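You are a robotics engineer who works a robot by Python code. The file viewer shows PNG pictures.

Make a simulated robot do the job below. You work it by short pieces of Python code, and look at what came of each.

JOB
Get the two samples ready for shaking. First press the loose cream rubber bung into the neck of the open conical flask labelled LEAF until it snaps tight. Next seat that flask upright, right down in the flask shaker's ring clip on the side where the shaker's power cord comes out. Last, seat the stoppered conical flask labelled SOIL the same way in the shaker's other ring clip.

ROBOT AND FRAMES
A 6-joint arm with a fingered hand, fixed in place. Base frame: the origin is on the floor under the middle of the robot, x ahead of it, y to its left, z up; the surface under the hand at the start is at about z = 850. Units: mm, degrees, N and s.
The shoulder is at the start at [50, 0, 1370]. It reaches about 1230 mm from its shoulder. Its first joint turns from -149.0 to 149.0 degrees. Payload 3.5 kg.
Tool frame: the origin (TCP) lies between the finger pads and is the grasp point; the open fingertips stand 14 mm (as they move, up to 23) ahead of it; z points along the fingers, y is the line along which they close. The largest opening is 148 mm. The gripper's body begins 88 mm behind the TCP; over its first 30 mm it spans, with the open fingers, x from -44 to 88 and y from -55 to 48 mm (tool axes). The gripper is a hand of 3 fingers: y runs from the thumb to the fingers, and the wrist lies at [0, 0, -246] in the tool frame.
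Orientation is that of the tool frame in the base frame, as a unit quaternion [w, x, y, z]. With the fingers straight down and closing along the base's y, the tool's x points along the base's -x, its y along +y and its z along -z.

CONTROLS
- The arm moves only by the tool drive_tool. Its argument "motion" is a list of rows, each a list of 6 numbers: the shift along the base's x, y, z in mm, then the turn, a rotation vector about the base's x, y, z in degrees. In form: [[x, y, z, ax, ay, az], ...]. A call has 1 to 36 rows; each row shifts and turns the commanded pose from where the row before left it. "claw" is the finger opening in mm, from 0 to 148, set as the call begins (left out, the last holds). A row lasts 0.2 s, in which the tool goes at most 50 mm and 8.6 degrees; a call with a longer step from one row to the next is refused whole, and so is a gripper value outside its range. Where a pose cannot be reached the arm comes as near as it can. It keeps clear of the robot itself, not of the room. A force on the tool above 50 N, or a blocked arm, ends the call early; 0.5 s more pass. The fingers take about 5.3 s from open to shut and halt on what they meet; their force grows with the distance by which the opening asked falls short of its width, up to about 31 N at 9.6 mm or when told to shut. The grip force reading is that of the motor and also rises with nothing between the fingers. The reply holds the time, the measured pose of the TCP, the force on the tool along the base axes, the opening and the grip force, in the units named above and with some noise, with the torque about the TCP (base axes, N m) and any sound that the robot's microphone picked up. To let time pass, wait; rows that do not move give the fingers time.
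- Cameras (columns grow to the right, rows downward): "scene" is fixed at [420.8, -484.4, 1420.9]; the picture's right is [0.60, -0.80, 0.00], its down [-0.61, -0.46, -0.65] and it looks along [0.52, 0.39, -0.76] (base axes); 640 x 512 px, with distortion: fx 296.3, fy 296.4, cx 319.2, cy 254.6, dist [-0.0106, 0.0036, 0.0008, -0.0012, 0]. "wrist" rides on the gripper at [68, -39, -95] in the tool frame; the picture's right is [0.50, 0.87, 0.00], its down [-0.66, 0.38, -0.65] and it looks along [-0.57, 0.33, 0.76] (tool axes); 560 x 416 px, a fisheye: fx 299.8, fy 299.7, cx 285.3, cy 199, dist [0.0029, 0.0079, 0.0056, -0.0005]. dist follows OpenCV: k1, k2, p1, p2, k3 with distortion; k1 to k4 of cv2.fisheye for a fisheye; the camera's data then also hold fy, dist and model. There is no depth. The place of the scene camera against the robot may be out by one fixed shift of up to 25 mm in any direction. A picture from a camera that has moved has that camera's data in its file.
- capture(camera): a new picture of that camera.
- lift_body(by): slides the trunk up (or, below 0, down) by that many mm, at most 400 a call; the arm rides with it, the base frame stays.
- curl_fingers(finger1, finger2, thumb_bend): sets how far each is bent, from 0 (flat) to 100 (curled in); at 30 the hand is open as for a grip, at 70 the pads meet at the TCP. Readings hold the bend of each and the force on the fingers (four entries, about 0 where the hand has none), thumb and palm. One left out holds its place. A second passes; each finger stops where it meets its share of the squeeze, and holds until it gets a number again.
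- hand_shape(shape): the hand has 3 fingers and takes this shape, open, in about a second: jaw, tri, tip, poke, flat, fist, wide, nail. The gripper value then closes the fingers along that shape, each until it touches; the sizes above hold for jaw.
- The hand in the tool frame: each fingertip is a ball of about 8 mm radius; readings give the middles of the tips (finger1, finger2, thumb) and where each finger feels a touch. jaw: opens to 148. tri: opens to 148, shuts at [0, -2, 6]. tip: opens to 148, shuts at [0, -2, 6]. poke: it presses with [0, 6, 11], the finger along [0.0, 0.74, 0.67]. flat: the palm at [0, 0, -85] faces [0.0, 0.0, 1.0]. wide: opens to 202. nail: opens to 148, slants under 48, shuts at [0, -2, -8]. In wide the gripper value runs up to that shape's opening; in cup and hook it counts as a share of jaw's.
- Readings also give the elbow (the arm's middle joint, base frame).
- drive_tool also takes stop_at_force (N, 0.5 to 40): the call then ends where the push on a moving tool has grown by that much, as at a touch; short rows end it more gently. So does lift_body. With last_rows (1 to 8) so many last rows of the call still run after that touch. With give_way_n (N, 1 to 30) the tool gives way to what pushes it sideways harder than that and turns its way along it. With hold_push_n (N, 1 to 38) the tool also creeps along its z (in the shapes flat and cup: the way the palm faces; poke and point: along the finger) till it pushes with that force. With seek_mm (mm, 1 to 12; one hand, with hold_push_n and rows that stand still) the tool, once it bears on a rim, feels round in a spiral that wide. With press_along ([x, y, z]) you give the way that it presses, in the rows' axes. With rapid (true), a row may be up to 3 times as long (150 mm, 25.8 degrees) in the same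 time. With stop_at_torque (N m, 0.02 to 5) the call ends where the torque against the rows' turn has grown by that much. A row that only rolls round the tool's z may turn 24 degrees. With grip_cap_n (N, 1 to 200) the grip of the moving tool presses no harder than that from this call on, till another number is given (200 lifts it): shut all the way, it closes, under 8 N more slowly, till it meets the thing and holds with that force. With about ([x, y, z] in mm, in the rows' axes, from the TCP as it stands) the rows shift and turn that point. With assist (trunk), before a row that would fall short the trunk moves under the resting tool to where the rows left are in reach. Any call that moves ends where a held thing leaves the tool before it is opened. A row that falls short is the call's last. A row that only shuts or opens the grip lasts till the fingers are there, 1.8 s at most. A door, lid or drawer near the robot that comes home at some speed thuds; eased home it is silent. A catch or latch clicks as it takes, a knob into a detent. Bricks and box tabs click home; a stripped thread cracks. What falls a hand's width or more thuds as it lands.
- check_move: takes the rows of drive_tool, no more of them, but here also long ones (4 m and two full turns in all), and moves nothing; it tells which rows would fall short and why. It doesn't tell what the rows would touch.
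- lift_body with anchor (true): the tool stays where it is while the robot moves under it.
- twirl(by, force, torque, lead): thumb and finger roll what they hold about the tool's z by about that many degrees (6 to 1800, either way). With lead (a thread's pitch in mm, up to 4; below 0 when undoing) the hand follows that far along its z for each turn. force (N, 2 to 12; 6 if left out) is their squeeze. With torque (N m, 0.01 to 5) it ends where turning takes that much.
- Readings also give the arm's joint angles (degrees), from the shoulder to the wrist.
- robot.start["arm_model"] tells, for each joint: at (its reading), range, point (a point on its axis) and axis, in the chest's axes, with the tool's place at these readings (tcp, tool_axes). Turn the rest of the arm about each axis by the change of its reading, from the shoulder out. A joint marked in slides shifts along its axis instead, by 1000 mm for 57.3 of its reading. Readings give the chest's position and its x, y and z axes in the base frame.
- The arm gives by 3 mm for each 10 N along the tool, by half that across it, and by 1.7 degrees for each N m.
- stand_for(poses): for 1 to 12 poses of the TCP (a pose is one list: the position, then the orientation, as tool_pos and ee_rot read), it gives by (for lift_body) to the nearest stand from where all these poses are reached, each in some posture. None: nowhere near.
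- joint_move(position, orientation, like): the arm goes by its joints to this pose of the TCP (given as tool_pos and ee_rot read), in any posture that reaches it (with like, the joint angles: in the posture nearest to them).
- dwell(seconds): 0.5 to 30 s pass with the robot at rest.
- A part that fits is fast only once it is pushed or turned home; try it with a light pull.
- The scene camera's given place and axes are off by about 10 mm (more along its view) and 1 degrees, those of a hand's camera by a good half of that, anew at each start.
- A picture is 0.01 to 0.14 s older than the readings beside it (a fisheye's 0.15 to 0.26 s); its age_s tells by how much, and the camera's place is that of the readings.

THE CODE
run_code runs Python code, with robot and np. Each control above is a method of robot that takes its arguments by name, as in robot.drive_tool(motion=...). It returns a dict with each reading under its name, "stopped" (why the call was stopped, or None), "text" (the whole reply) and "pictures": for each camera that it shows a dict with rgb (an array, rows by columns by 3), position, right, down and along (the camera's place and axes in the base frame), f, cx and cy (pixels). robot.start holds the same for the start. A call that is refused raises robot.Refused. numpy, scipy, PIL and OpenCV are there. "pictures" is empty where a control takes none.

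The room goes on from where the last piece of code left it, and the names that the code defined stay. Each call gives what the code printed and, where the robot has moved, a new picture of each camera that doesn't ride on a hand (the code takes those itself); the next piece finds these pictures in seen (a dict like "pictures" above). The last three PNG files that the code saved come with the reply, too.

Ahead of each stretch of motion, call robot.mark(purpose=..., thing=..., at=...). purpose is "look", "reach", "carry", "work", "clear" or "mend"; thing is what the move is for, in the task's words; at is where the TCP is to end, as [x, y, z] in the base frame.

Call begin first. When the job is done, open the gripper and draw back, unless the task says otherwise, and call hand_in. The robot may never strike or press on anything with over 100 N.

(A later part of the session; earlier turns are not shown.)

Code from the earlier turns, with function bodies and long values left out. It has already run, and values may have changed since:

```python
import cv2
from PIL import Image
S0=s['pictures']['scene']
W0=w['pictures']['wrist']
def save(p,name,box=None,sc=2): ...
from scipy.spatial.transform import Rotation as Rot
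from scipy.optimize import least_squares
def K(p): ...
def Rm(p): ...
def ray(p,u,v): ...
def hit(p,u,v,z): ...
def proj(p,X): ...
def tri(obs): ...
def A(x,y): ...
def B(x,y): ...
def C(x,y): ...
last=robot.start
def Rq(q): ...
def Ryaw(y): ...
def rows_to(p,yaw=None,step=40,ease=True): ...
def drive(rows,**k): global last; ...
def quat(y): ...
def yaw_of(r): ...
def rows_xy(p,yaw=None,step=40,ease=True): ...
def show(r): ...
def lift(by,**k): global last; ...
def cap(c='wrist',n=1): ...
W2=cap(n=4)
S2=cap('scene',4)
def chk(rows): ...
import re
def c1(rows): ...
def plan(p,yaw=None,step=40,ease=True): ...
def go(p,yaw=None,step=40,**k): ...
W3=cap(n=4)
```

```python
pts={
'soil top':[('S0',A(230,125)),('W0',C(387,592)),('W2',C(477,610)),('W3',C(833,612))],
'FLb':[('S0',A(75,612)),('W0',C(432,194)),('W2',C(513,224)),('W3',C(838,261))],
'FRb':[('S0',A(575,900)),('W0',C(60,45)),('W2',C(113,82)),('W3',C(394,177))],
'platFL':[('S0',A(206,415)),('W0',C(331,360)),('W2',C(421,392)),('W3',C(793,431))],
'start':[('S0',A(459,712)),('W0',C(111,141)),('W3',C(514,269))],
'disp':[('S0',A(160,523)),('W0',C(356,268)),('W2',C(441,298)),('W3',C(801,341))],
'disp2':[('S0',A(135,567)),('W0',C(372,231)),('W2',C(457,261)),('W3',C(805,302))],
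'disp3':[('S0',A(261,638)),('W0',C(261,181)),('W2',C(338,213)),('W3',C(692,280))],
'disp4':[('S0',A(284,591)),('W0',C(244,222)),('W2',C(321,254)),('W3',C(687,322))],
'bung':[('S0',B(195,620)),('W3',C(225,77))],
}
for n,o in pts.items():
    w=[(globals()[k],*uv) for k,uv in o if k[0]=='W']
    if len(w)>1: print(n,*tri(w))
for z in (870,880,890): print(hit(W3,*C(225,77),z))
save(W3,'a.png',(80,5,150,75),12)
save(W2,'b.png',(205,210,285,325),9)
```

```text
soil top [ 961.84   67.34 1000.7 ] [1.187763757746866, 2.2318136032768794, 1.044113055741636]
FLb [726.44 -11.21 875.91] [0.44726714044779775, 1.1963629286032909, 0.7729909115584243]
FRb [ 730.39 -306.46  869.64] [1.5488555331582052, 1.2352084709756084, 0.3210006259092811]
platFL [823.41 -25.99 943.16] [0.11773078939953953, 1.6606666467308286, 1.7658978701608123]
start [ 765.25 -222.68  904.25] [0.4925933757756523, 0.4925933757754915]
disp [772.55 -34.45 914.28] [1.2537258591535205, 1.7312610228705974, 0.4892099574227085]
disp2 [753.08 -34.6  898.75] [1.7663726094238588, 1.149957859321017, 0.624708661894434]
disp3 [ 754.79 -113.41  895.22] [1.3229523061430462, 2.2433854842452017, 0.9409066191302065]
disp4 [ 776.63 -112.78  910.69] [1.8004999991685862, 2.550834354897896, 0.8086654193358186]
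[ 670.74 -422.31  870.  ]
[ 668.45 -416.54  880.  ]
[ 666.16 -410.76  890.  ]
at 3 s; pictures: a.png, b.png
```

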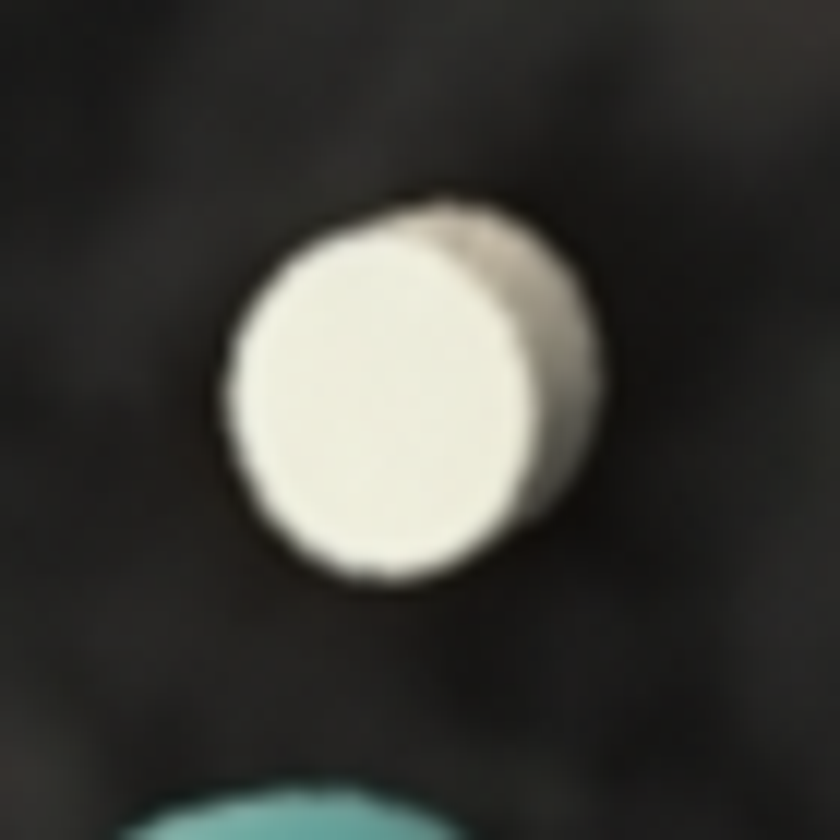

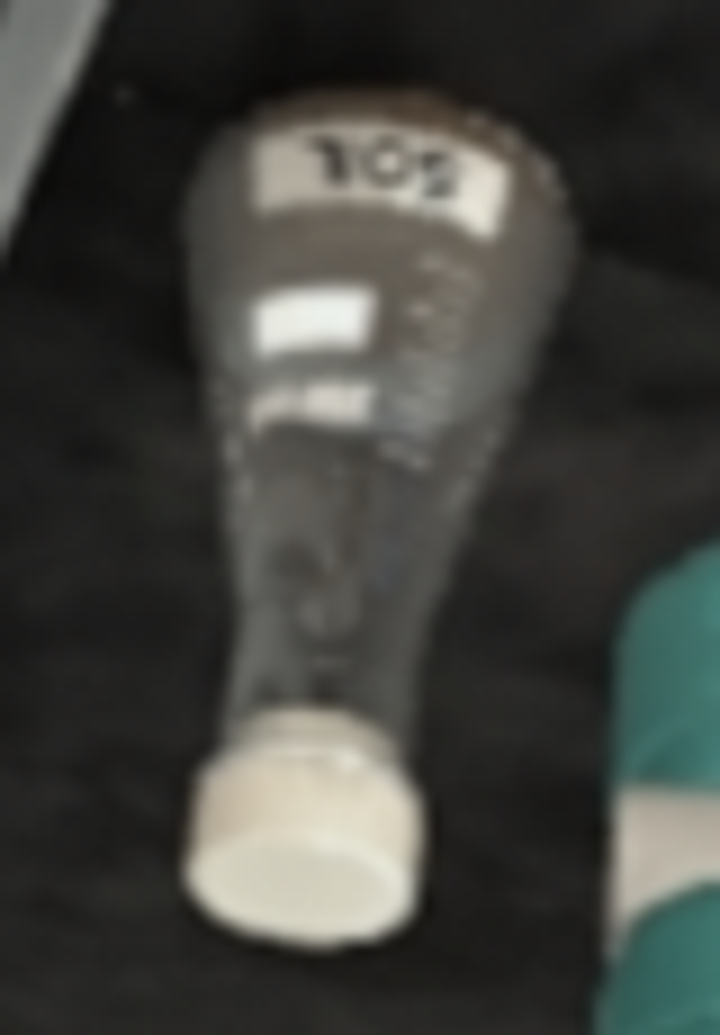

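```python
go([675,-425],-45,claw=70)
W4=cap(n=4); S4=cap('scene',4)
save(W4,'c.png')
for p in (W2,W3,W4):
    R=Rq(p['q']).as_matrix(); print(R.T@(p['position']-p['tp']), (R.T@Rm(p)).T.round(4).tolist())
```

```text
z window -3.0 -0.5 6 use -1.5
clock: 4.0 | tool_pos: [667.7, -236.7, 1123.4] | ee_rot: [0.002, 0.198, 0.98, -0.001] | ft_force: [0.8, 0.2, 0.0] | moment: [-0.01, 0.01, 0.0] | width: 122.4 | gripper_force: 0.0 | bend: [39.0, 39.0, 36.0] | finger forces: [0.1, 0.1, 0.1, 0.0, 0.0, 0.0] | fingertips: [[55.9, 32.8, 6.0], [-55.8, 32.0, 6.0], [0.4, -65.8, 5.9]] | joint angles: [20.9, 0.0, 6.6, 6.1, -0.1, -89.9, -88.1] | out of reach, approached as far as the arm can: row 2 (row 2: the arm can't take that pose from this posture; short by 25.0 mm and 3.0 degrees)
[ 68.52 -38.92 -93.8 ] [[0.4998, 0.8662, -0.0006], [-0.6559, 0.3781, -0.6534], [-0.5657, 0.3269, 0.7571]]
[ 68.14 -37.98 -95.5 ] [[0.4996, 0.8662, -0.0017], [-0.6561, 0.3772, -0.6537], [-0.5656, 0.3277, 0.7568]]
[ 67.05 -39.08 -95.87] [[0.4994, 0.8664, 0.0025], [-0.6557, 0.3798, -0.6526], [-0.5663, 0.3243, 0.7578]]
at 5 s; pictures: scene, c.png
```

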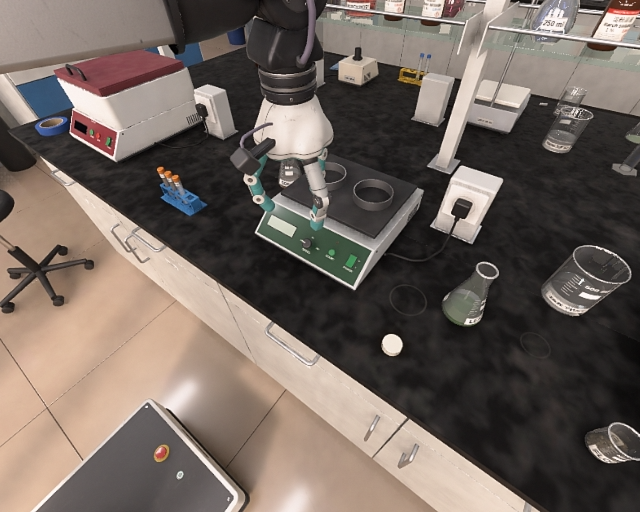

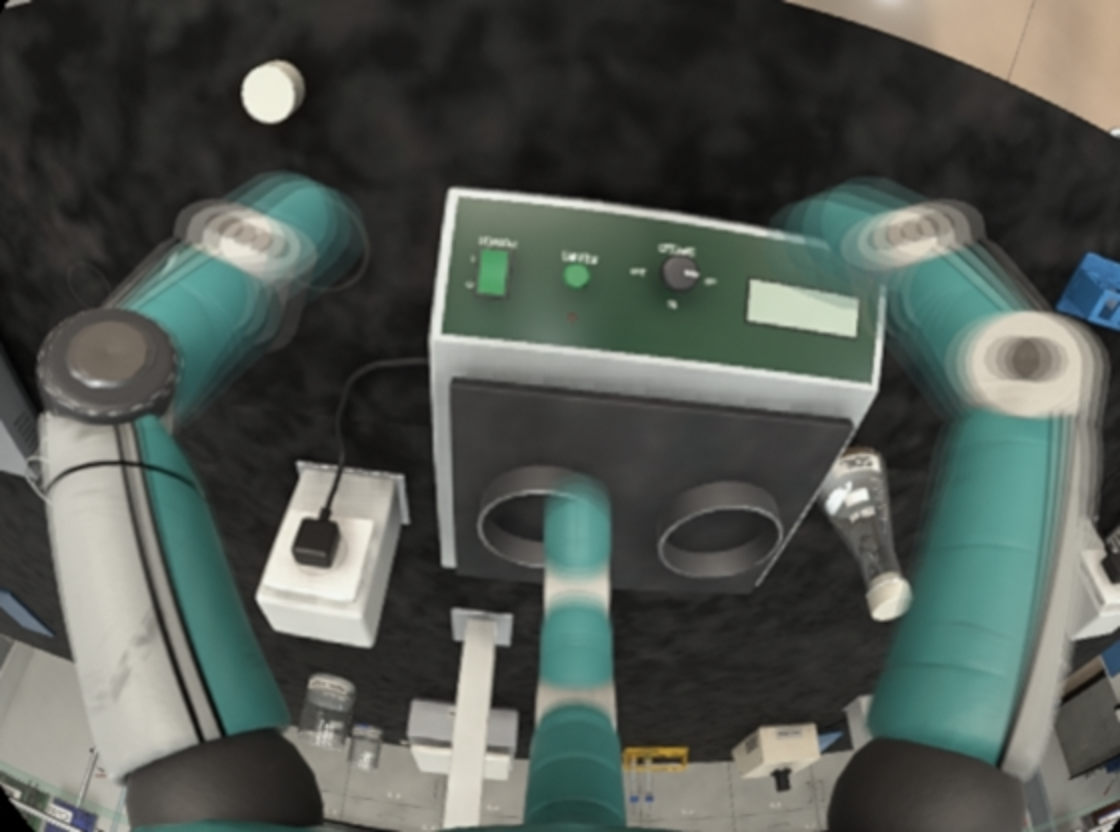

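```python
print(last['text'])
print(chk([[0]*6]))
for dz in (-6,-4,-3,-2,-1,0,1,2,3,4,6):
    print(dz,c1([[0,0,dz,0,0,0]]))
for tot in range(-6,9,1):
    rows=rows_xy([675,-425],-45,40)
    for r in rows: r[2]=tot/len(rows)
    print('tot',tot,c1(rows))
for z in np.arange(1120,1128,.5):
    print(z,robot.stand_for(poses=[[675,-425,float(z)]+quat(-45)])['text'],end='; ')
```

```text
clock: 4.0
tool_pos: [667.7, -236.7, 1123.4]
ee_rot: [0.002, 0.198, 0.98, -0.001]
ft_force: [0.8, 0.2, 0.0]
moment: [-0.01, 0.01, 0.0]
width: 122.4
gripper_force: 0.0
shape: jaw
bend: [39.0, 39.0, 36.0]
finger forces: [0.1, 0.1, 0.1, 0.0, 0.0, 0.0]
fingertips: [[55.9, 32.8, 6.0], [-55.8, 32.0, 6.0], [0.4, -65.8, 5.9]]
joint angles: [20.9, 0.0, 6.6, 6.1, -0.1, -89.9, -88.1]
elbow: [572.7, -199.5, 1368.4]
out of reach, approached as far as the arm can: row 2 (row 2: the arm can't take that pose from this posture; short by 25.0 mm and 3.0 degrees)
joints allow a turn about the tool's z of: [260.0, -80.0]
trunk travel left (down, up): [-885.0, 85.0]
chest position: [-0.4, -0.7, 1368.9]
chest axes: [[1.0, 0.0, 0.0], [0.0, 1.0, 0.0], [0.0, 0.0, 1.0]]
every row is in reach
fingertips at the last pose, as now bent (base frame): [[643.0, -201.0, 1116.0], [713.0, -230.0, 1116.0], [652.0, -277.0, 1116.0]]
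-6 would fall short: row 1 (row 1: the arm can't take that pose from this short by 6.0 mm , [652.0, -277.0, 1110.0]]
-4 would fall short: row 1 (row 1: the arm can't take that pose from this short by 4.0 mm , [652.0, -277.0, 1112.0]]
-3 would fall short: row 1 (row 1: the arm can't take that pose from this short by 3.0 mm , [652.0, -277.0, 1113.0]]
-2 every row is in reach  , [652.0, -277.0, 1114.0]]
-1 every row is in reach  , [652.0, -277.0, 1115.0]]
0 every row is in reach  , [652.0, -277.0, 1116.0]]
1 every row is in reach  , [652.0, -277.0, 1117.0]]
2 every row is in reach  , [652.0, -277.0, 1118.0]]
3 every row is in reach  , [652.0, -277.0, 1119.0]]
4 would fall short: row 1 (row 1: the arm can't take that pose from this short by 4.0 mm , [652.0, -277.0, 1120.0]]
6 would fall short: row 1 (row 1: the arm can't take that pose from this short by 6.0 mm , [652.0, -277.0, 1122.0]]
tot -6 would fall short: row 3, 5 (row 3: the arm can't take that pose from t short by 39.0 mm , [645.0, -456.0, 1110.0]]
tot -5 would fall short: row 3, 5 (row 3: the arm can't take that pose from t short by 29.0 mm , [645.0, -456.0, 1112.0]]
tot -4 would fall short: row 3, 5 (row 3: the arm can't take that pose from t short by 20.0 mm , [645.0, -456.0, 1112.0]]
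tot -3 would fall short: row 3, 5 (row 3: the arm can't take that pose from t short by 10.0 mm , [645.0, -456.0, 1113.0]]
tot -2 would fall short: row 4 (row 4: the arm can't take that pose from this short by 10.0 mm , [645.0, -456.0, 1115.0]]
tot -1 would fall short: row 5 (row 5: the arm can't take that pose from this short by 38.0 mm , [645.0, -456.0, 1115.0]]
tot 0 would fall short: row 5 (row 5: the arm can't take that pose from this short by 10.0 mm , [645.0, -456.0, 1116.0]]
tot 1 every row is in reach  , [645.0, -456.0, 1118.0]]
tot 2 every row is in reach  , [645.0, -456.0, 1118.0]]
tot 3 every row is in reach  , [645.0, -456.0, 1119.0]]
tot 4 every row is in reach  , [645.0, -456.0, 1121.0]]
tot 5 every row is in reach  , [645.0, -456.0, 1121.0]]
tot 6 would fall short: row 4 (row 4: the arm can't take that pose from this short by 10.0 mm , [645.0, -456.0, 1122.0]]
tot 7 would fall short: row 4 (row 4: the arm can't take that pose from this short by 37.0 mm , [645.0, -456.0, 1124.0]]
tot 8 would fall short: row 2, 6 (row 2: the arm can't take that pose from t short by 10.0 mm , [645.0, -456.0, 1124.0]]
1120.0 by: None; 1120.5 by: None; 1121.0 by: None; 1121.5 by: None; 1122.0 by: None; 1122.5 by: 0.0; 1123.0 by: 0.0; 1123.5 by: 0.0; 1124.0 by: 0.0; 1124.5 by: 0.0; 1125.0 by: 0.0; 1125.5 by: None; 1126.0 by: None; 1126.5 by: None; 1127.0 by: None; 1127.5 by: None;
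at 5 s; pictures: scene
```

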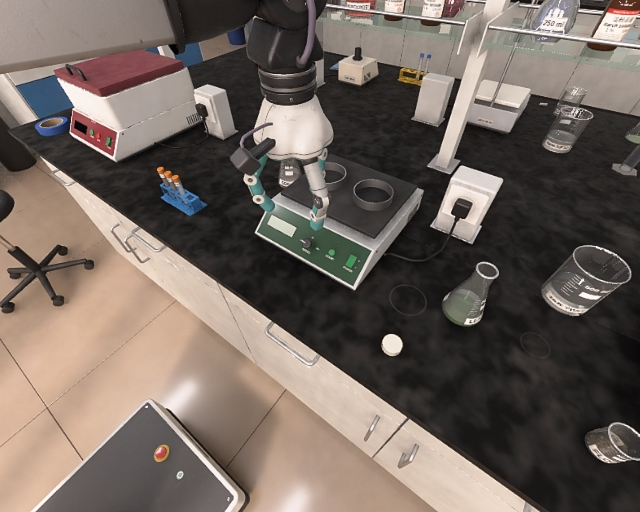

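```python
def plane(p,yaw):
    z0=last['tool_pos'][2]; ok=[]
    for z in np.arange(z0-5,z0+5,.25):
        if robot.stand_for(poses=[[float(p[0]),float(p[1]),float(z)]+quat(yaw)])['text'].strip() in('by: 0.0','by: -0.0'): ok.append(z)
    return (ok[0]+ok[-1])/2 if ok else None
def jm(p,yaw):
    global last
    z=plane(p,yaw); print('plane',z)
    last=robot.joint_move(position=[float(p[0]),float(p[1]),float(z)],orientation=quat(yaw),like=list(last['joint angles'])); show(last); return last
jm([675,-425],-45)
W5=cap(n=4); S5=cap('scene',4)
save(W5,'c.png')
```

```text
plane 1124.025
clock: 6.3 | tool_pos: [674.0, -424.3, 1123.0] | ee_rot: [0.0, 0.381, 0.924, 0.003] | ft_force: [-0.5, 0.7, 0.1] | moment: [-0.03, -0.01, -0.02] | width: 69.3 | gripper_force: 0.1 | bend: [51.0, 51.0, 51.0] | finger forces: [0.0, 0.0, 0.0, 0.1, 0.1, 0.1] | fingertips: [[37.1, 21.3, 6.3], [-37.4, 21.5, 6.5], [0.3, -43.1, 6.1]] | joint angles: [34.4, 0.0, 9.3, 8.8, 0.3, -90.0, -79.6]
at 6 s; pictures: scene, c.png
```

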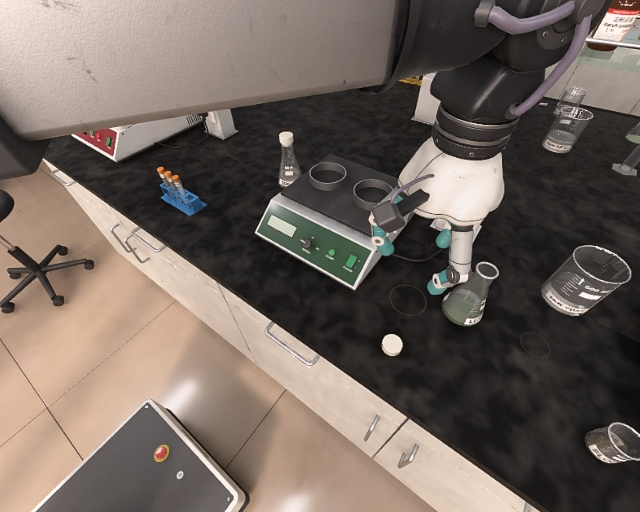

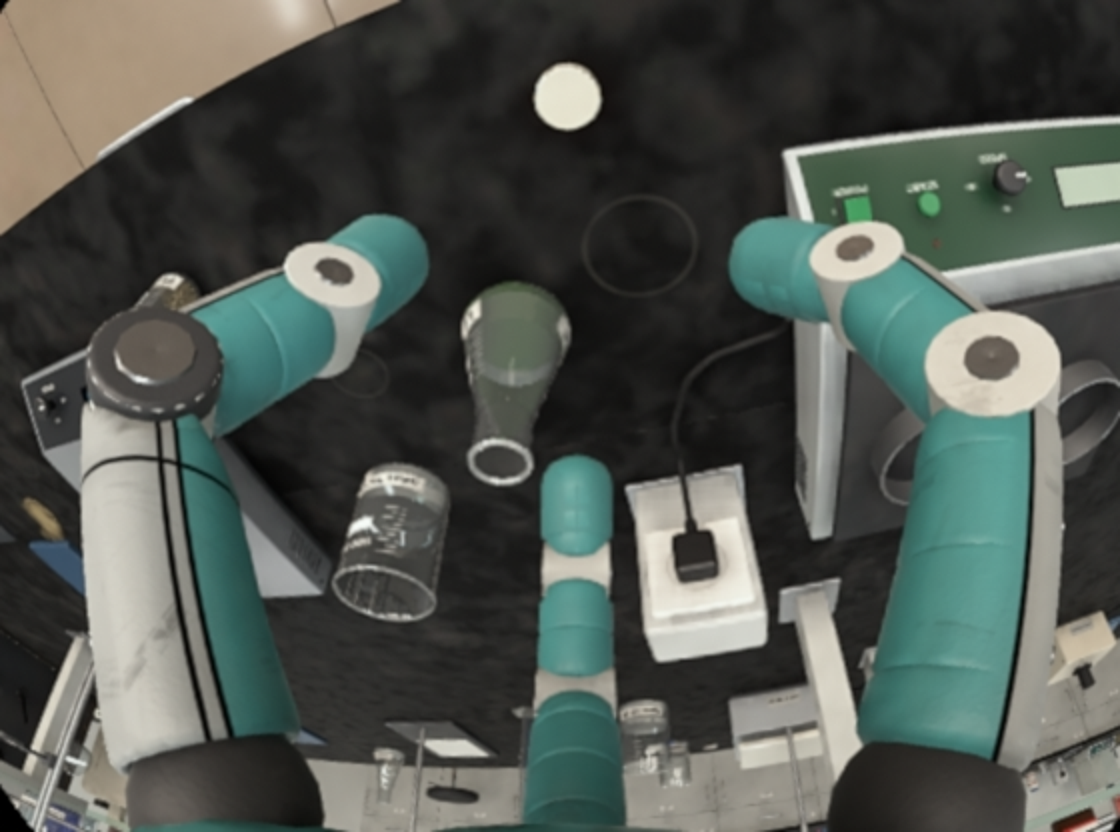

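```python
lift(-165)
W6=cap(n=6); S6=cap('scene',4)
save(W6,'c.png')
for i in range(3): print(robot.capture(camera='wrist')['pictures']['wrist']['position'])
```

```text
clock: 8.8 | tool_pos: [675.7, -426.2, 959.0] | ee_rot: [0.001, 0.38, 0.925, 0.002] | ft_force: [0.5, -0.2, 0.0] | moment: [-0.01, 0.03, 0.01] | width: 69.3 | gripper_force: 0.1 | bend: [51.0, 51.0, 51.0] | finger forces: [0.2, 0.0, 0.0, 0.1, 0.1, 0.0] | fingertips: [[37.1, 21.3, 6.3], [-37.4, 21.5, 6.5], [0.3, -43.1, 6.1]] | joint angles: [34.3, 0.0, 9.3, 8.8, 0.2, -90.0, -79.5]
[ 601.3 -406.1 1054.5]
[ 601.3 -406.1 1054.5]
[ 601.3 -406.1 1054.5]
at 9 s; pictures: scene, c.png
```

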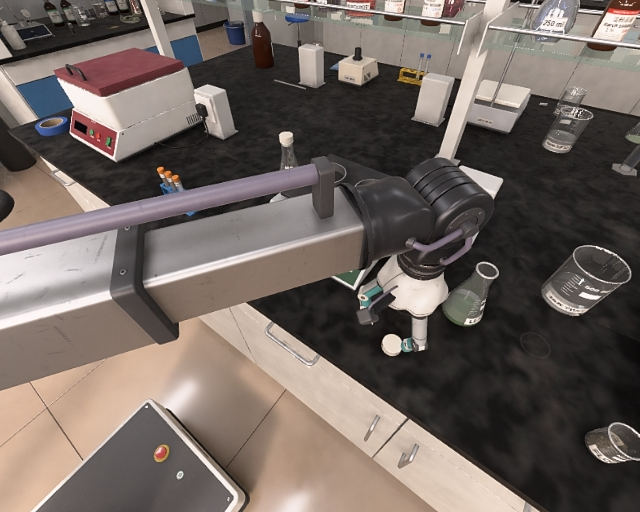

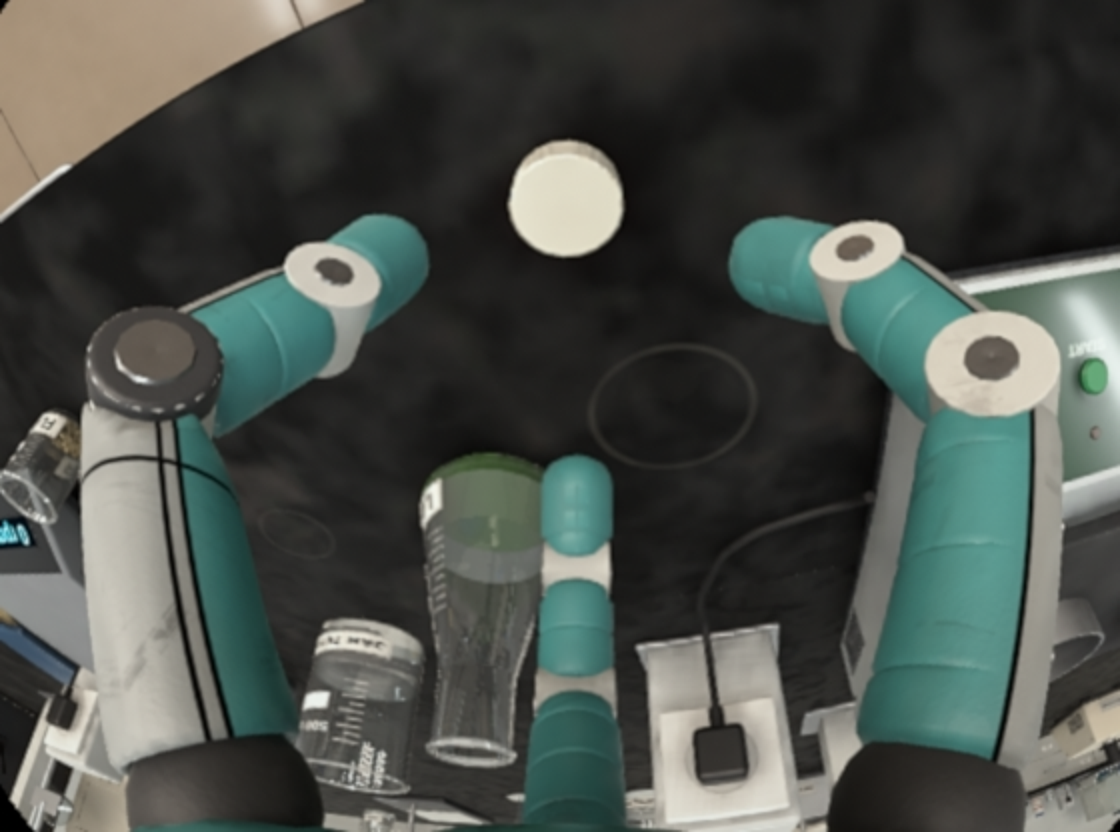

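```python
from scipy.ndimage import map_coordinates, gaussian_filter
V=dict(S0=S0,W0=W0,W2=W2,W3=W3,W4=W4,W5=W5,W6=W6)
V['S0']=dict(S2)
def gray(p): return gaussian_filter(p['rgb'].astype(float).mean(2),.5)
def edgepts(p,poly,kind,rng=3,mask=None):
    # poly: closed Nx2 guess; returns refined points
    g=gray(p); c=poly.mean(0); t=np.roll(poly,-1,0)-np.roll(poly,1,0); n=np.stack([t[:,1],-t[:,0]],1); n/=np.linalg.norm(n,axis=1)[:,None]
    n*=np.sign(((poly-c)*n).sum(1))[:,None]; s=np.arange(-rng,rng+.01,.1); out=[]
    for i,(q,m) in enumerate(zip(poly,n)):
        if mask is not None and not mask[i]: continue
        f=lambda o: map_coordinates(g,[q[1]+(s+o)*m[1],q[0]+(s+o)*m[0]],order=1)
        v=(f(-.7)-f(.7)) if kind=='step' else (f(0)+f(.4)+f(-.4))/3-(f(-2)+f(2))/2
        j=v.argmax()
        if 0<j<len(s)-1: out.append(q+s[j]*m)
    return np.array(out)
def circ(c,r,n=48):
    a=np.linspace(0,2*np.pi,n,endpoint=False); return np.array(c)+r*np.stack([np.cos(a),np.sin(a),0*a],1)
def fitcirc(p,uv,z,r,kind,side=None,rng=3):
    c=hit(p,*uv,z)
    for it in range(3):
        X=circ(c,r); mask=None
        if side:
            d=(c-p['position'])[:2]; d/=np.linalg.norm(d); k=(X-c)[:,:2]@d/r; mask=k*side>-.15 if side>0 else k*side>.45
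        e=edgepts(p,proj(p,X),kind,rng if it==0 else 2,mask)
        H=np.array([hit(p,*q,z) for q in e])
        f=least_squares(lambda x:np.r_[np.hypot(*(H[:,:2]-x[:2]).T)-x[2],(x[2]-r)*(.3 if side!=-1 else 3)],[c[0],c[1],r],loss='soft_l1',f_scale=.4).x
        c=np.array([f[0],f[1],z]); r=f[2]
    return e,c,r
CO={}
def addc(name,k,uv,z,r,kind,side=None,rng=3):
    e,c,rr=fitcirc(V[k],uv,z,r,kind,side,rng); CO.setdefault(name,{})[k]=e; print(name,k,c,round(rr,2),len(e))
addc('bung','S0',B(195,620),885,19,'step',1)
addc('bung','W3',C(224,77),885,19,'step',1)
addc('bung','W4',C(269,94),885,19,'step',1)
addc('bung','W5',C(568,97),885,19,'step',1)
addc('bung','W6',C(566,205),885,18,'step',1)
addc('leaf','S0',B(765,181),985,17,'ridge')
addc('leaf','W5',C(500,461),985,17,'ridge')
addc('leaf','W6',C(471,750),985,17,'ridge')
addc('stain','S0',B(290,361),850,38,'ridge')
addc('stain','W2',C(30,116),850,38,'ridge')
addc('stain','W5',C(640,246),850,38,'ridge')
addc('stain','W6',C(673,409),850,38,'ridge')
addc('ringL','S0',A(440,312),962,43,'ridge')
addc('ringL','W2',C(289,486),962,43,'ridge')
addc('ringL','W3',C(656,544),962,43,'ridge')
addc('ringL','W4',C(721,543),962,43,'ridge')
addc('ringR','S0',A(668,405),962,43,'ridge')
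addc('ringR','W3',C(478,523),962,43,'ridge')
tiles=[]
for n,o in CO.items():
    for k,e in o.items():
        c=e.mean(0); h=max(np.ptp(e[:,0]),np.ptp(e[:,1]))*.85; sc=125/h
        M=np.array([[sc,0,125-c[0]*sc],[0,sc,125-c[1]*sc]]); t=cv2.warpAffine(V[k]['rgb'],M,(250,250),flags=cv2.INTER_CUBIC)
        for q in e: cv2.circle(t,tuple(int(round(v)) for v in M@np.r_[q,1]),1,(255,0,0),-1)
        cv2.putText(t,n+k,(3,14),0,.5,(0,255,255)); tiles.append(t)
while len(tiles)%5: tiles.append(0*tiles[0])
Image.fromarray(np.vstack([np.hstack(tiles[i:i+5]) for i in range(0,len(tiles),5)])).save('a.png')
```

```text
bung S0 [ 692.68 -453.37  885.  ] 18.92 27
bung W3 [ 667.74 -414.82  885.  ] 17.96 27
bung W4 [ 667.44 -417.2   885.  ] 17.97 26
bung W5 [ 671.13 -425.9   885.  ] 18.21 27
bung W6 [ 669.15 -425.1   885.  ] 17.11 27
leaf S0 [ 875.01 -533.29  985.  ] 18.15 48
leaf W5 [ 834.53 -509.54  985.  ] 17.02 48
leaf W6 [ 841.31 -513.03  985.  ] 17.28 48
stain S0 [ 823.23 -430.43  850.  ] 39.59 48
stain W2 [ 786.06 -405.48  850.  ] 37.21 48
stain W5 [ 791.14 -406.21  850.  ] 38.09 48
stain W6 [ 793.11 -406.69  850.  ] 38.08 48
ringL S0 [976.25 -94.21 962.  ] 47.67 48
ringL W2 [935.8  -93.29 962.  ] 45.19 48
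ringL W3 [939.77 -89.4  962.  ] 45.7 48
ringL W4 [940.78 -90.45 962.  ] 45.78 47
ringR S0 [ 980.68 -231.4   962.  ] 48.13 48
ringR W3 [ 939.1  -223.44  962.  ] 45.69 48
at 9 s; pictures: a.png
```

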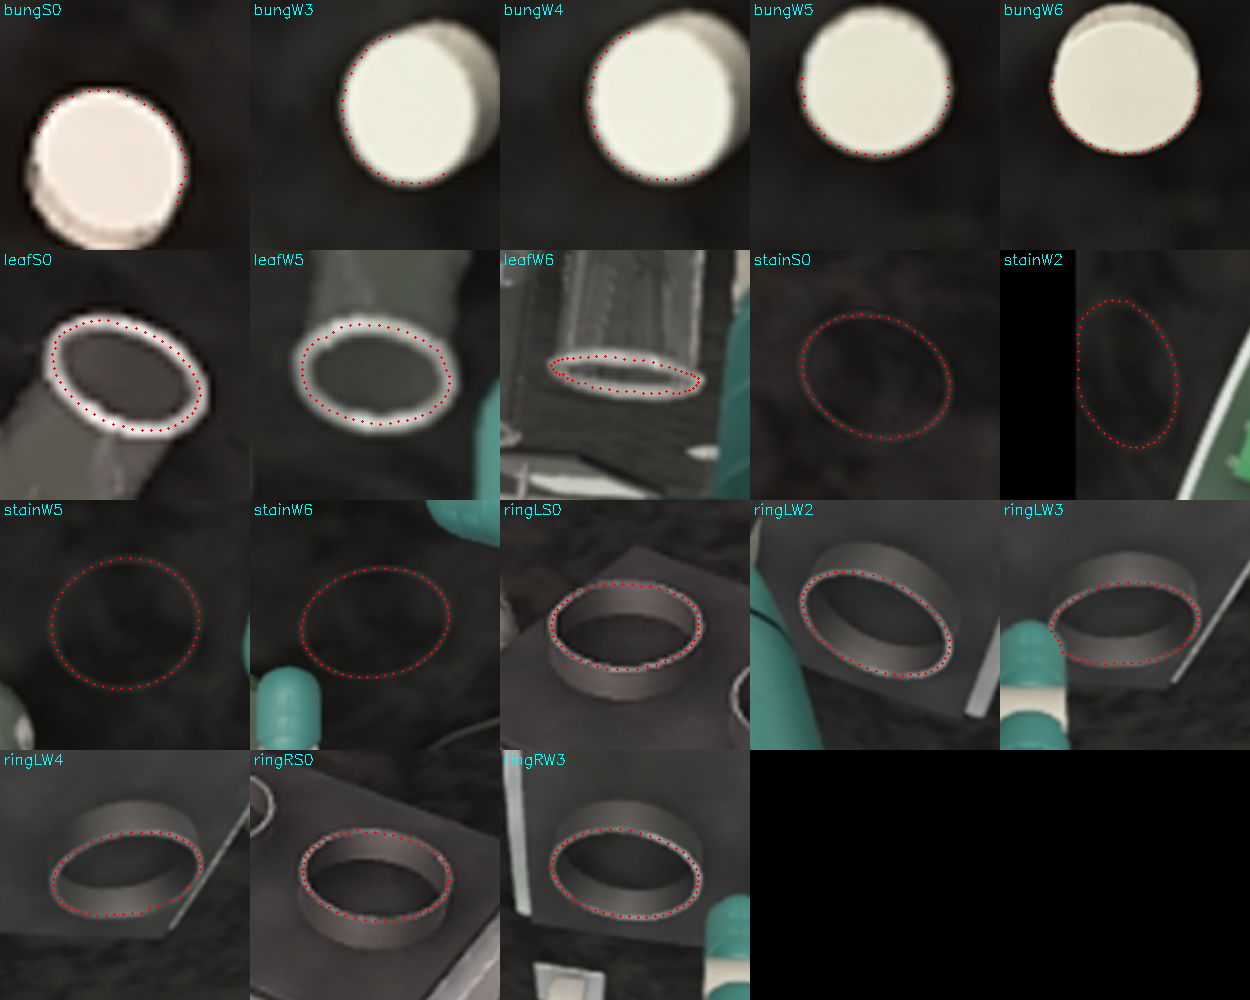

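```python
PT={k:list(v) for k,v in pts.items() if k!='bung'}
PT['FRb']+=[('W4',C(451,187)),('W5',C(784,151))]; PT['platFL']+=[('W4',C(852,424))]
PT['start']+=[('W4',C(576,276)),('W5',C(930,205)),('W6',C(1096,377))]
PT['disp']+=[('W4',C(855,337))];PT['disp2']+=[('W4',C(858,298))];PT['disp3']+=[('W4',C(751,281)),('W5',C(1056,167))];PT['disp4']+=[('W4',C(748,323)),('W5',C(1062,208))]
PT['soil top']+=[('W4',C(891,601))]
PT['postFR']=[('W3',C(398,599)),('W4',C(451,608)),('W5',C(779,590)),('S0',A(1050,320))]
PT['postFL']=[('W3',C(459,608)),('W4',C(512,615)),('W5',C(839,578)),('S0',A(935,281))]
W0['tp']=np.array(robot.start['tool_pos']);W0['q']=robot.start['ee_rot'];W0['tips']=np.array(robot.start['fingertips'])
def tipsw(p): return p['tp']+Rq(p['q']).apply(p['tips'])
ST=[(tipsw(W0)[0],(120.3,168.7)),(tipsw(W0)[1],(188.7,134.5)),(tipsw(W0)[2],(199.5,172.5)),(tipsw(W3)[0],(229,201)),(tipsw(W3)[2],(315,229)),(tipsw(W5)[2],(434,288)),(tipsw(W5)[0],(387,248)),(tipsw(W5)[1],(443,241))]
WT=[(W5['tips'][2],C(383,259)),(W5['tips'][0],C(776,262)),(W5['tips'][1],C(577,490)),(W3['tips'][2],C(213,181)),(W3['tips'][0],C(943,184)),(W3['tips'][1],C(577,570))]
Rc=np.array([[.5,.866,0],[-.6556,.3785,-.6535],[-.5659,.3267,.757]]).T
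TC=dict(W5); TC.update(position=np.array([67.7,-39.1,-95.]),right=Rc[:,0],down=Rc[:,1],along=Rc[:,2])
def adj(p,e):
    q=dict(p); R=Rm(p); q['position']=p['position']+R@e[3:]; R2=R@Rot.from_rotvec(np.radians(e[:3])).as_matrix()
    q['right'],q['down'],q['along']=R2.T; return q
def camrays(p,e): return np.array([Rm(p).T@ray(p,*q) for q in e])
C0=dict(bung=[670,-425,880,18],leaf=[840,-512,985,17],stain=[792,-406,850,38],ringL=[940,-90,962,46],ringR=[940,-223,962,46])
def BA(usetips=1.,verbose=True):
    wk=[k for k in V if k[0]=='W']; pn=list(PT); cn=list(CO)
    CR={n:{k:camrays(V[k],e) for k,e in CO[n].items()} for n in cn}
    x0=np.r_[np.zeros(12+6*len(wk)),np.concatenate([tri([(V[k],*uv) for k,uv in PT[n] if k[0]=='W'])[0] for n in pn]),np.concatenate([C0[n] for n in cn])]
    def un(x):
        cams={'S0':adj(V['S0'],x[6:12])}
        for i,k in enumerate(wk): cams[k]=adj(V[k],x[:6]+x[12+6*i:18+6*i])
        o=12+6*len(wk); P={n:x[o+3*i:o+3*i+3] for i,n in enumerate(pn)}; o+=3*len(pn)
        return cams,P,{n:x[o+4*i:o+4*i+4] for i,n in enumerate(cn)}
    def res(x):
        cams,P,Cc=un(x); r=[x[:3]/.6,x[3:6]/4,x[6:9]/1.,x[9:12]/18,x[12:12+6*len(wk)]/np.tile([.12]*3+[.6]*3,len(wk))]
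        for n in pn:
            for k,uv in PT[n]: r.append((proj(cams[k],P[n])[0]-uv)/.7)
        for n in cn:
            c=Cc[n]
            for k,d in CR[n].items():
                p=cams[k]; D=d@Rm(p).T; t=(c[2]-p['position'][2])/D[:,2]; H=p['position']+D*t[:,None]; v=H[:,:2]-c[:2]; rr=np.linalg.norm(v,axis=1)
                g=np.sqrt(1+(((v/rr[:,None])*D[:,:2]).sum(1)/D[:,2])**2)
                r.append((rr-c[3])/g/t*300/.9)
        r.append([(Cc['stain'][2]-850)/5])
        for X,uv in ST: r.append((proj(cams['S0'],X)[0]-uv)/1.5)
        for X,uv in WT: r.append((proj(adj(TC,x[:6]),X)[0]-uv)/1.5*usetips)
        return np.concatenate(r)
    f=least_squares(res,x0,loss='soft_l1',f_scale=1.5); x=f.x; cams,P,Cc=un(x)
    sd=np.sqrt(np.diag(np.linalg.inv(f.jac.T@f.jac)))
    if verbose:
        print('cost',f.cost,'mount',x[:6],sd[:6],'scene',x[6:12])
        for n in pn: print(n,P[n])
        for i,n in enumerate(cn): print(n,Cc[n],sd[len(x)-4*len(cn)+4*i:][:4])
        print('tipres',np.array([proj(adj(TC,x[:6]),X)[0]-uv for X,uv in WT]).ravel()); print('scene tips',np.array([proj(cams['S0'],X)[0]-uv for X,uv in ST]).ravel())
    return x,cams,P,Cc
BA(0.01); x,cams,P,Cc=BA(1)
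```

```text
cost 52.25010409056485 mount [-0.71 -0.54 -0.34  0.05 -0.45  2.63] [0.17 0.16 0.15 1.4  1.33 2.15] scene [  0.03  -0.33   1.1  -20.08   8.1   14.69]
soil top [ 971.06   67.08 1001.26]
FLb [735.37 -12.47 871.26]
FRb [ 737.1  -309.37  869.48]
platFL [831.86 -27.34 941.49]
start [ 771.15 -225.48  904.65]
disp [781.75 -35.96 910.48]
disp2 [761.63 -36.17 895.08]
disp3 [ 761.85 -115.53  894.51]
disp4 [ 784.68 -114.9   908.7 ]
postFR [1290.28 -319.89  854.49]
postFL [1294.26 -240.76  852.7 ]
bung [ 679.65 -430.85  863.91   19.18] [2.32 1.38 2.94 0.22]
leaf [ 835.26 -511.46  988.37   17.1 ] [2.66 1.73 2.22 0.16]
stain [ 795.59 -410.67  849.67   38.11] [2.65 1.66 2.64 0.23]
ringL [940.33 -94.36 967.69  45.43] [2.75 2.49 2.4  0.26]
ringR [ 940.78 -226.26  967.78   45.6 ] [3.15 2.27 2.64 0.34]
tipres [ 1.38  6.74 -3.84  6.7  -0.4   1.02 -1.53  8.13 -0.77  9.95 -0.41  2.26]
scene tips [ 1.36 -0.8  -0.43 -0.41  0.4  -0.52  2.3  -0.46  0.19 -0.99 -0.56 -1.2  -0.74  1.61 -2.07  1.5 ]
cost 60.36266359899548 mount [-0.62 -0.56 -0.35 -0.21  2.09  4.18] [0.17 0.13 0.11 0.45 0.49 0.73] scene [  0.08  -0.16   1.01 -20.43   7.76  14.56]
soil top [ 974.94   68.33 1000.3 ]
FLb [738.35 -11.58 869.86]
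FRb [ 740.02 -309.75  868.44]
platFL [835.23 -26.47 940.45]
start [ 774.18 -225.46  903.87]
disp [784.91 -35.15 909.32]
disp2 [764.69 -35.36 893.88]
disp3 [ 764.9  -115.06  893.4 ]
disp4 [ 787.87 -114.41  907.64]
postFR [1297.81 -320.37  851.68]
postFL [1301.71 -240.64  849.99]
bung [ 682.37 -431.77  862.81   19.28] [1.07 0.75 1.8  0.21]
leaf [ 838.31 -512.53  988.02   17.14] [1.25 0.95 1.17 0.16]
stain [ 798.65 -411.47  848.64   38.25] [1.39 0.84 1.51 0.2 ]
ringL [944.04 -93.75 966.77  45.57] [1.7  0.97 1.39 0.24]
ringR [ 944.42 -226.13  967.04   45.75] [2.06 0.95 1.68 0.32]
tipres [ 1.18 -0.06 -2.15 -0.    0.2  -2.9  -2.2   1.15  1.19  3.17  0.1  -0.47]
scene tips [ 0.54 -0.78 -1.02 -0.27 -0.21 -0.3   1.71 -0.13 -0.39 -0.47 -1.34 -0.49 -1.4   2.27 -2.85  2.25]
at 9 s; pictures: none, as the robot has not moved
```

```python
def overlay(p,circles,center,h,size=500,gamma=1):
    c=proj(p,center)[0]; sc=size/2/h
    M=np.array([[sc,0,size/2-c[0]*sc],[0,sc,size/2-c[1]*sc]]); t=cv2.warpAffine(p['rgb'],M,(size,size),flags=cv2.INTER_CUBIC)
    if gamma!=1: t=(255*(t/255.)**gamma).astype(np.uint8)
    cols=[(255,0,0),(0,255,0),(0,128,255),(255,255,0),(255,0,255),(0,255,255)]
    for i,(cc,r) in enumerate(circles):
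        for q in proj(p,circ(cc,r,36)): cv2.circle(t,tuple(int(round(v)) for v in M@np.r_[q,1]),1,cols[i%6],-1)
    return t
b=Cc['bung']; T=[]
for k,h in (('W3',25),('W6',45),('S0',18)):
    T.append(overlay(cams[k],[(b[:3],b[3]),(b[:3]-[0,0,15],b[3])],b[:3],h,400,.6))
s_=P['soil top']; T2=[]
for k,h in (('W2',25),('W3',25),('S0',16)):
    T2.append(overlay(cams[k],[(s_,b[3]),(s_-[0,0,20],b[3])],s_-[0,0,10],h,400))
l=Cc['leaf']; T3=[]
for k,h in (('W5',60),('W6',90),('S0',40)):
    T3.append(overlay(cams[k],[(l[:3],l[3]),([l[0],l[1],850],40),([l[0],l[1],830],40)],l[:3]-[0,0,80],h,400,.7))
Image.fromarray(np.vstack([np.hstack(T),np.hstack(T2),np.hstack(T3)])).save('a.png')
```

```text
at 9 s; pictures: a.png
```

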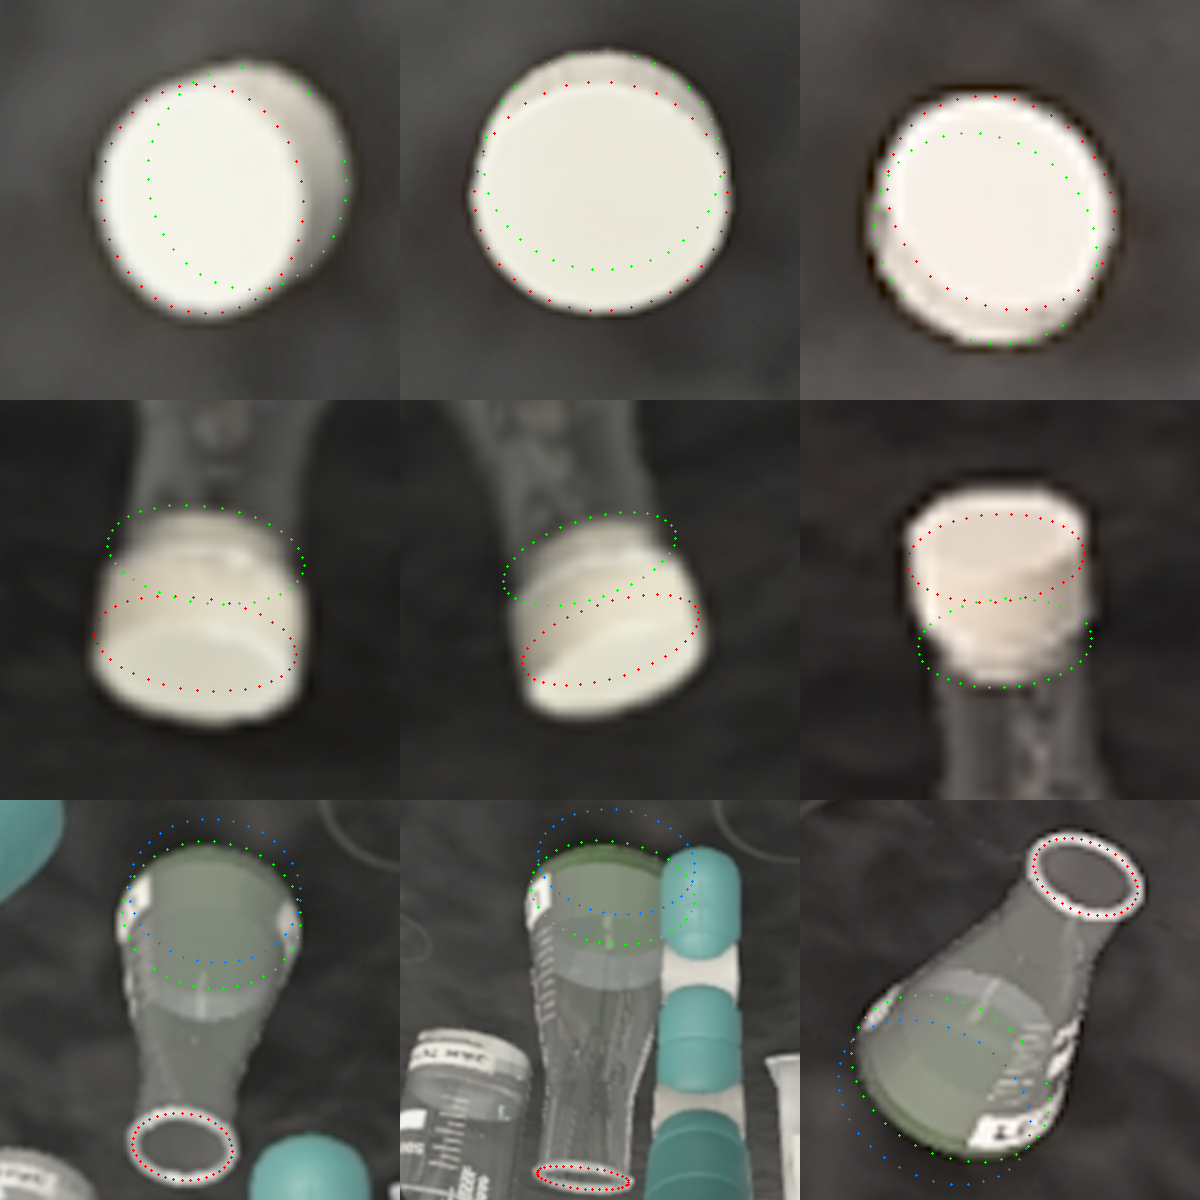

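```python
robot.mark(purpose='reach',thing='cream rubber bung',at=[682,-431.5,865])
jm([682,-431.5],-45)
lift(865-last['tool_pos'][2],stop_at_force=4)
W7=cap(n=6); S7=cap('scene',2)
save(W7,'c.png')
```

```text
plane 958.875
clock: 9.7 | tool_pos: [681.2, -432.1, 958.0] | ee_rot: [0.001, 0.38, 0.925, 0.002] | ft_force: [-0.5, 1.1, 0.3] | moment: [-0.02, 0.03, -0.03] | width: 69.3 | gripper_force: 0.1 | bend: [51.0, 51.0, 51.0] | finger forces: [0.0, 0.0, 0.0, 0.0, 0.0, 0.1] | fingertips: [[37.1, 21.3, 6.3], [-37.4, 21.5, 6.5], [0.3, -43.1, 6.1]] | joint angles: [34.4, 0.0, 9.5, 9.1, 0.2, -90.0, -79.7]
clock: 15.9 | tool_pos: [682.6, -432.1, 866.2] | ee_rot: [0.001, 0.38, 0.925, 0.002] | ft_force: [0.6, -0.7, 0.9] | moment: [-0.02, 0.04, -0.01] | width: 69.3 | gripper_force: 0.0 | bend: [51.0, 51.0, 51.0] | finger forces: [0.0, 0.0, 0.1, 0.0, 0.1, 0.0] | fingertips: [[37.1, 21.3, 6.3], [-37.4, 21.5, 6.5], [0.3, -43.1, 6.1]] | joint angles: [34.4, 0.0, 9.5, 9.1, 0.2, -90.0, -79.7]
at 16 s; pictures: scene, c.png
```

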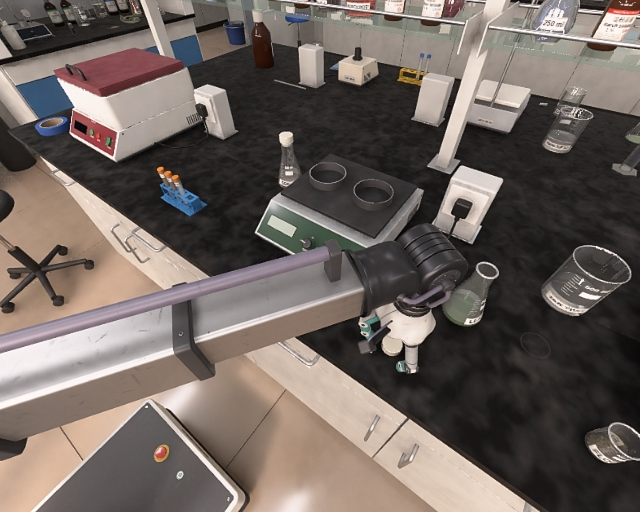

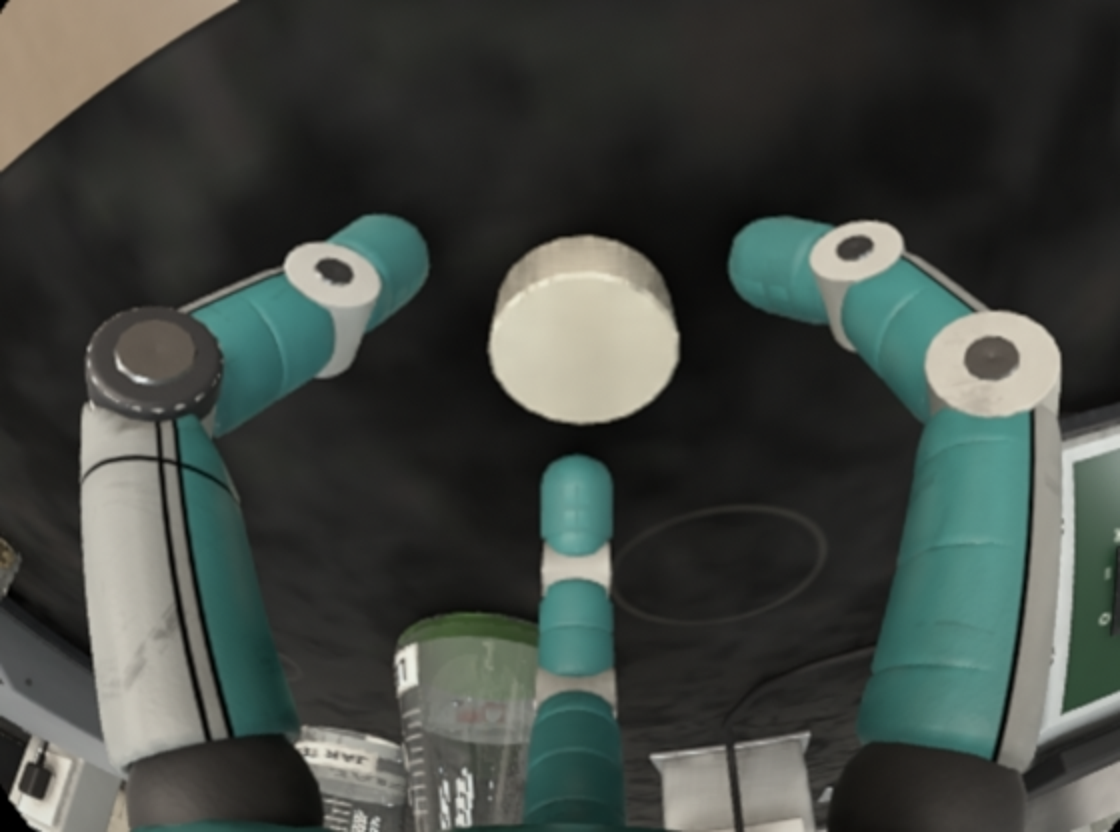

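```python
V['W7']=W7
addc('bung','W7',C(584,347),866,19,'step',1,rng=5)
addc('stain','W7',C(722,570),852,38,'ridge',rng=4)
# fingertip silhouettes
def tipfit(p,uv,rpx,a0,a1):
    q=dict(p); c=p['rgb'].astype(float); g=gaussian_filter(c[...,1],.5)
    c0=np.array(uv); r=rpx
    for it in range(3):
        E=[]
        for a in np.radians(np.linspace(a0,a1,25)):
            m=np.array([np.cos(a),np.sin(a)]); s=np.arange(r-4,r+4,.1)
            f=lambda o: map_coordinates(g,[c0[1]+(s+o)*m[1],c0[0]+(s+o)*m[0]],order=1)
            E.append(c0+m*s[(f(-.7)-f(.7)).argmax()])
        E=np.array(E); f=least_squares(lambda x:np.hypot(*(E-x[:2]).T)-x[2],[*c0,r]).x; c0=f[:2]; r=f[2]
    D=camrays(p,E); n=np.linalg.lstsq(D,np.ones(len(D)),rcond=None)[0]; ang=np.arccos(1/np.linalg.norm(n)); n/=np.linalg.norm(n)
    return proj(p,p['position']+100*Rm(p)@n)[0],ang,E
TE=[]
for (X,uv),p,r,a0,a1 in zip(WT,[W7,W7,W7,W3,W3,W0],[22,23,17,20,20,15],[-120,110,180,-150,160,180],[45,270,360,15,330,360]):
    c,ang,E=tipfit(p,uv,r,a0,a1); d=np.linalg.norm(X-adj(TC,x[:6])['position']); TE.append((X,E))
    print(np.array(uv),c,round(d*np.sin(ang),2))
x,cams,P,Cc=BA(1)
```

```text
bung W7 [ 676.14 -428.15  866.  ] 18.81 26
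stain W7 [ 789.03 -407.54  852.  ] 37.11 45
[191. 129.] [189.74 130.84] 9.38
[387.5 130.5] [386.92 131.73] 8.98
[288.  244.5] [287.95 244.89] 9.13
[106.  90.] [103.2   94.34] 9.47
[471.   91.5] [474.8   95.73] 9.48
[288.  284.5] [288.08 284.64] 9.41
cost 63.07478434126661 mount [-0.6  -0.54 -0.34 -0.25  2.14  4.19] [0.14 0.12 0.1  0.43 0.44 0.71] scene [  0.08  -0.21   1.01 -20.11   7.74  14.87]
soil top [ 974.54   68.26 1000.37]
FLb [738.14 -11.6  870.07]
FRb [ 739.84 -309.58  868.63]
platFL [834.98 -26.47 940.57]
start [ 773.97 -225.35  904.05]
disp [784.69 -35.15 909.48]
disp2 [764.48 -35.36 894.05]
disp3 [ 764.68 -115.01  893.58]
disp4 [ 787.62 -114.37  907.83]
postFR [1296.93 -320.01  851.84]
postFL [1300.78 -240.37  850.17]
bung [ 682.27 -431.55  863.18   19.2 ] [0.84 0.58 1.25 0.17]
leaf [ 838.19 -512.24  987.97   17.13] [1.12 0.8  1.   0.15]
stain [ 798.42 -411.17  848.83   38.23] [1.1  0.68 1.15 0.18]
ringL [943.74 -93.7  966.83  45.53] [1.55 0.9  1.27 0.22]
ringR [ 944.12 -226.    967.1    45.71] [1.91 0.88 1.55 0.3 ]
tipres [ 1.2  -0.07 -2.13 -0.01  0.21 -2.87 -2.19  1.13  1.19  3.16  0.1  -0.41]
scene tips [ 0.55 -0.75 -1.   -0.26 -0.23 -0.3   1.67 -0.13 -0.41 -0.47 -1.27 -0.43 -1.36  2.28 -2.75  2.25]
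at 16 s; pictures: none, as the robot has not moved
```

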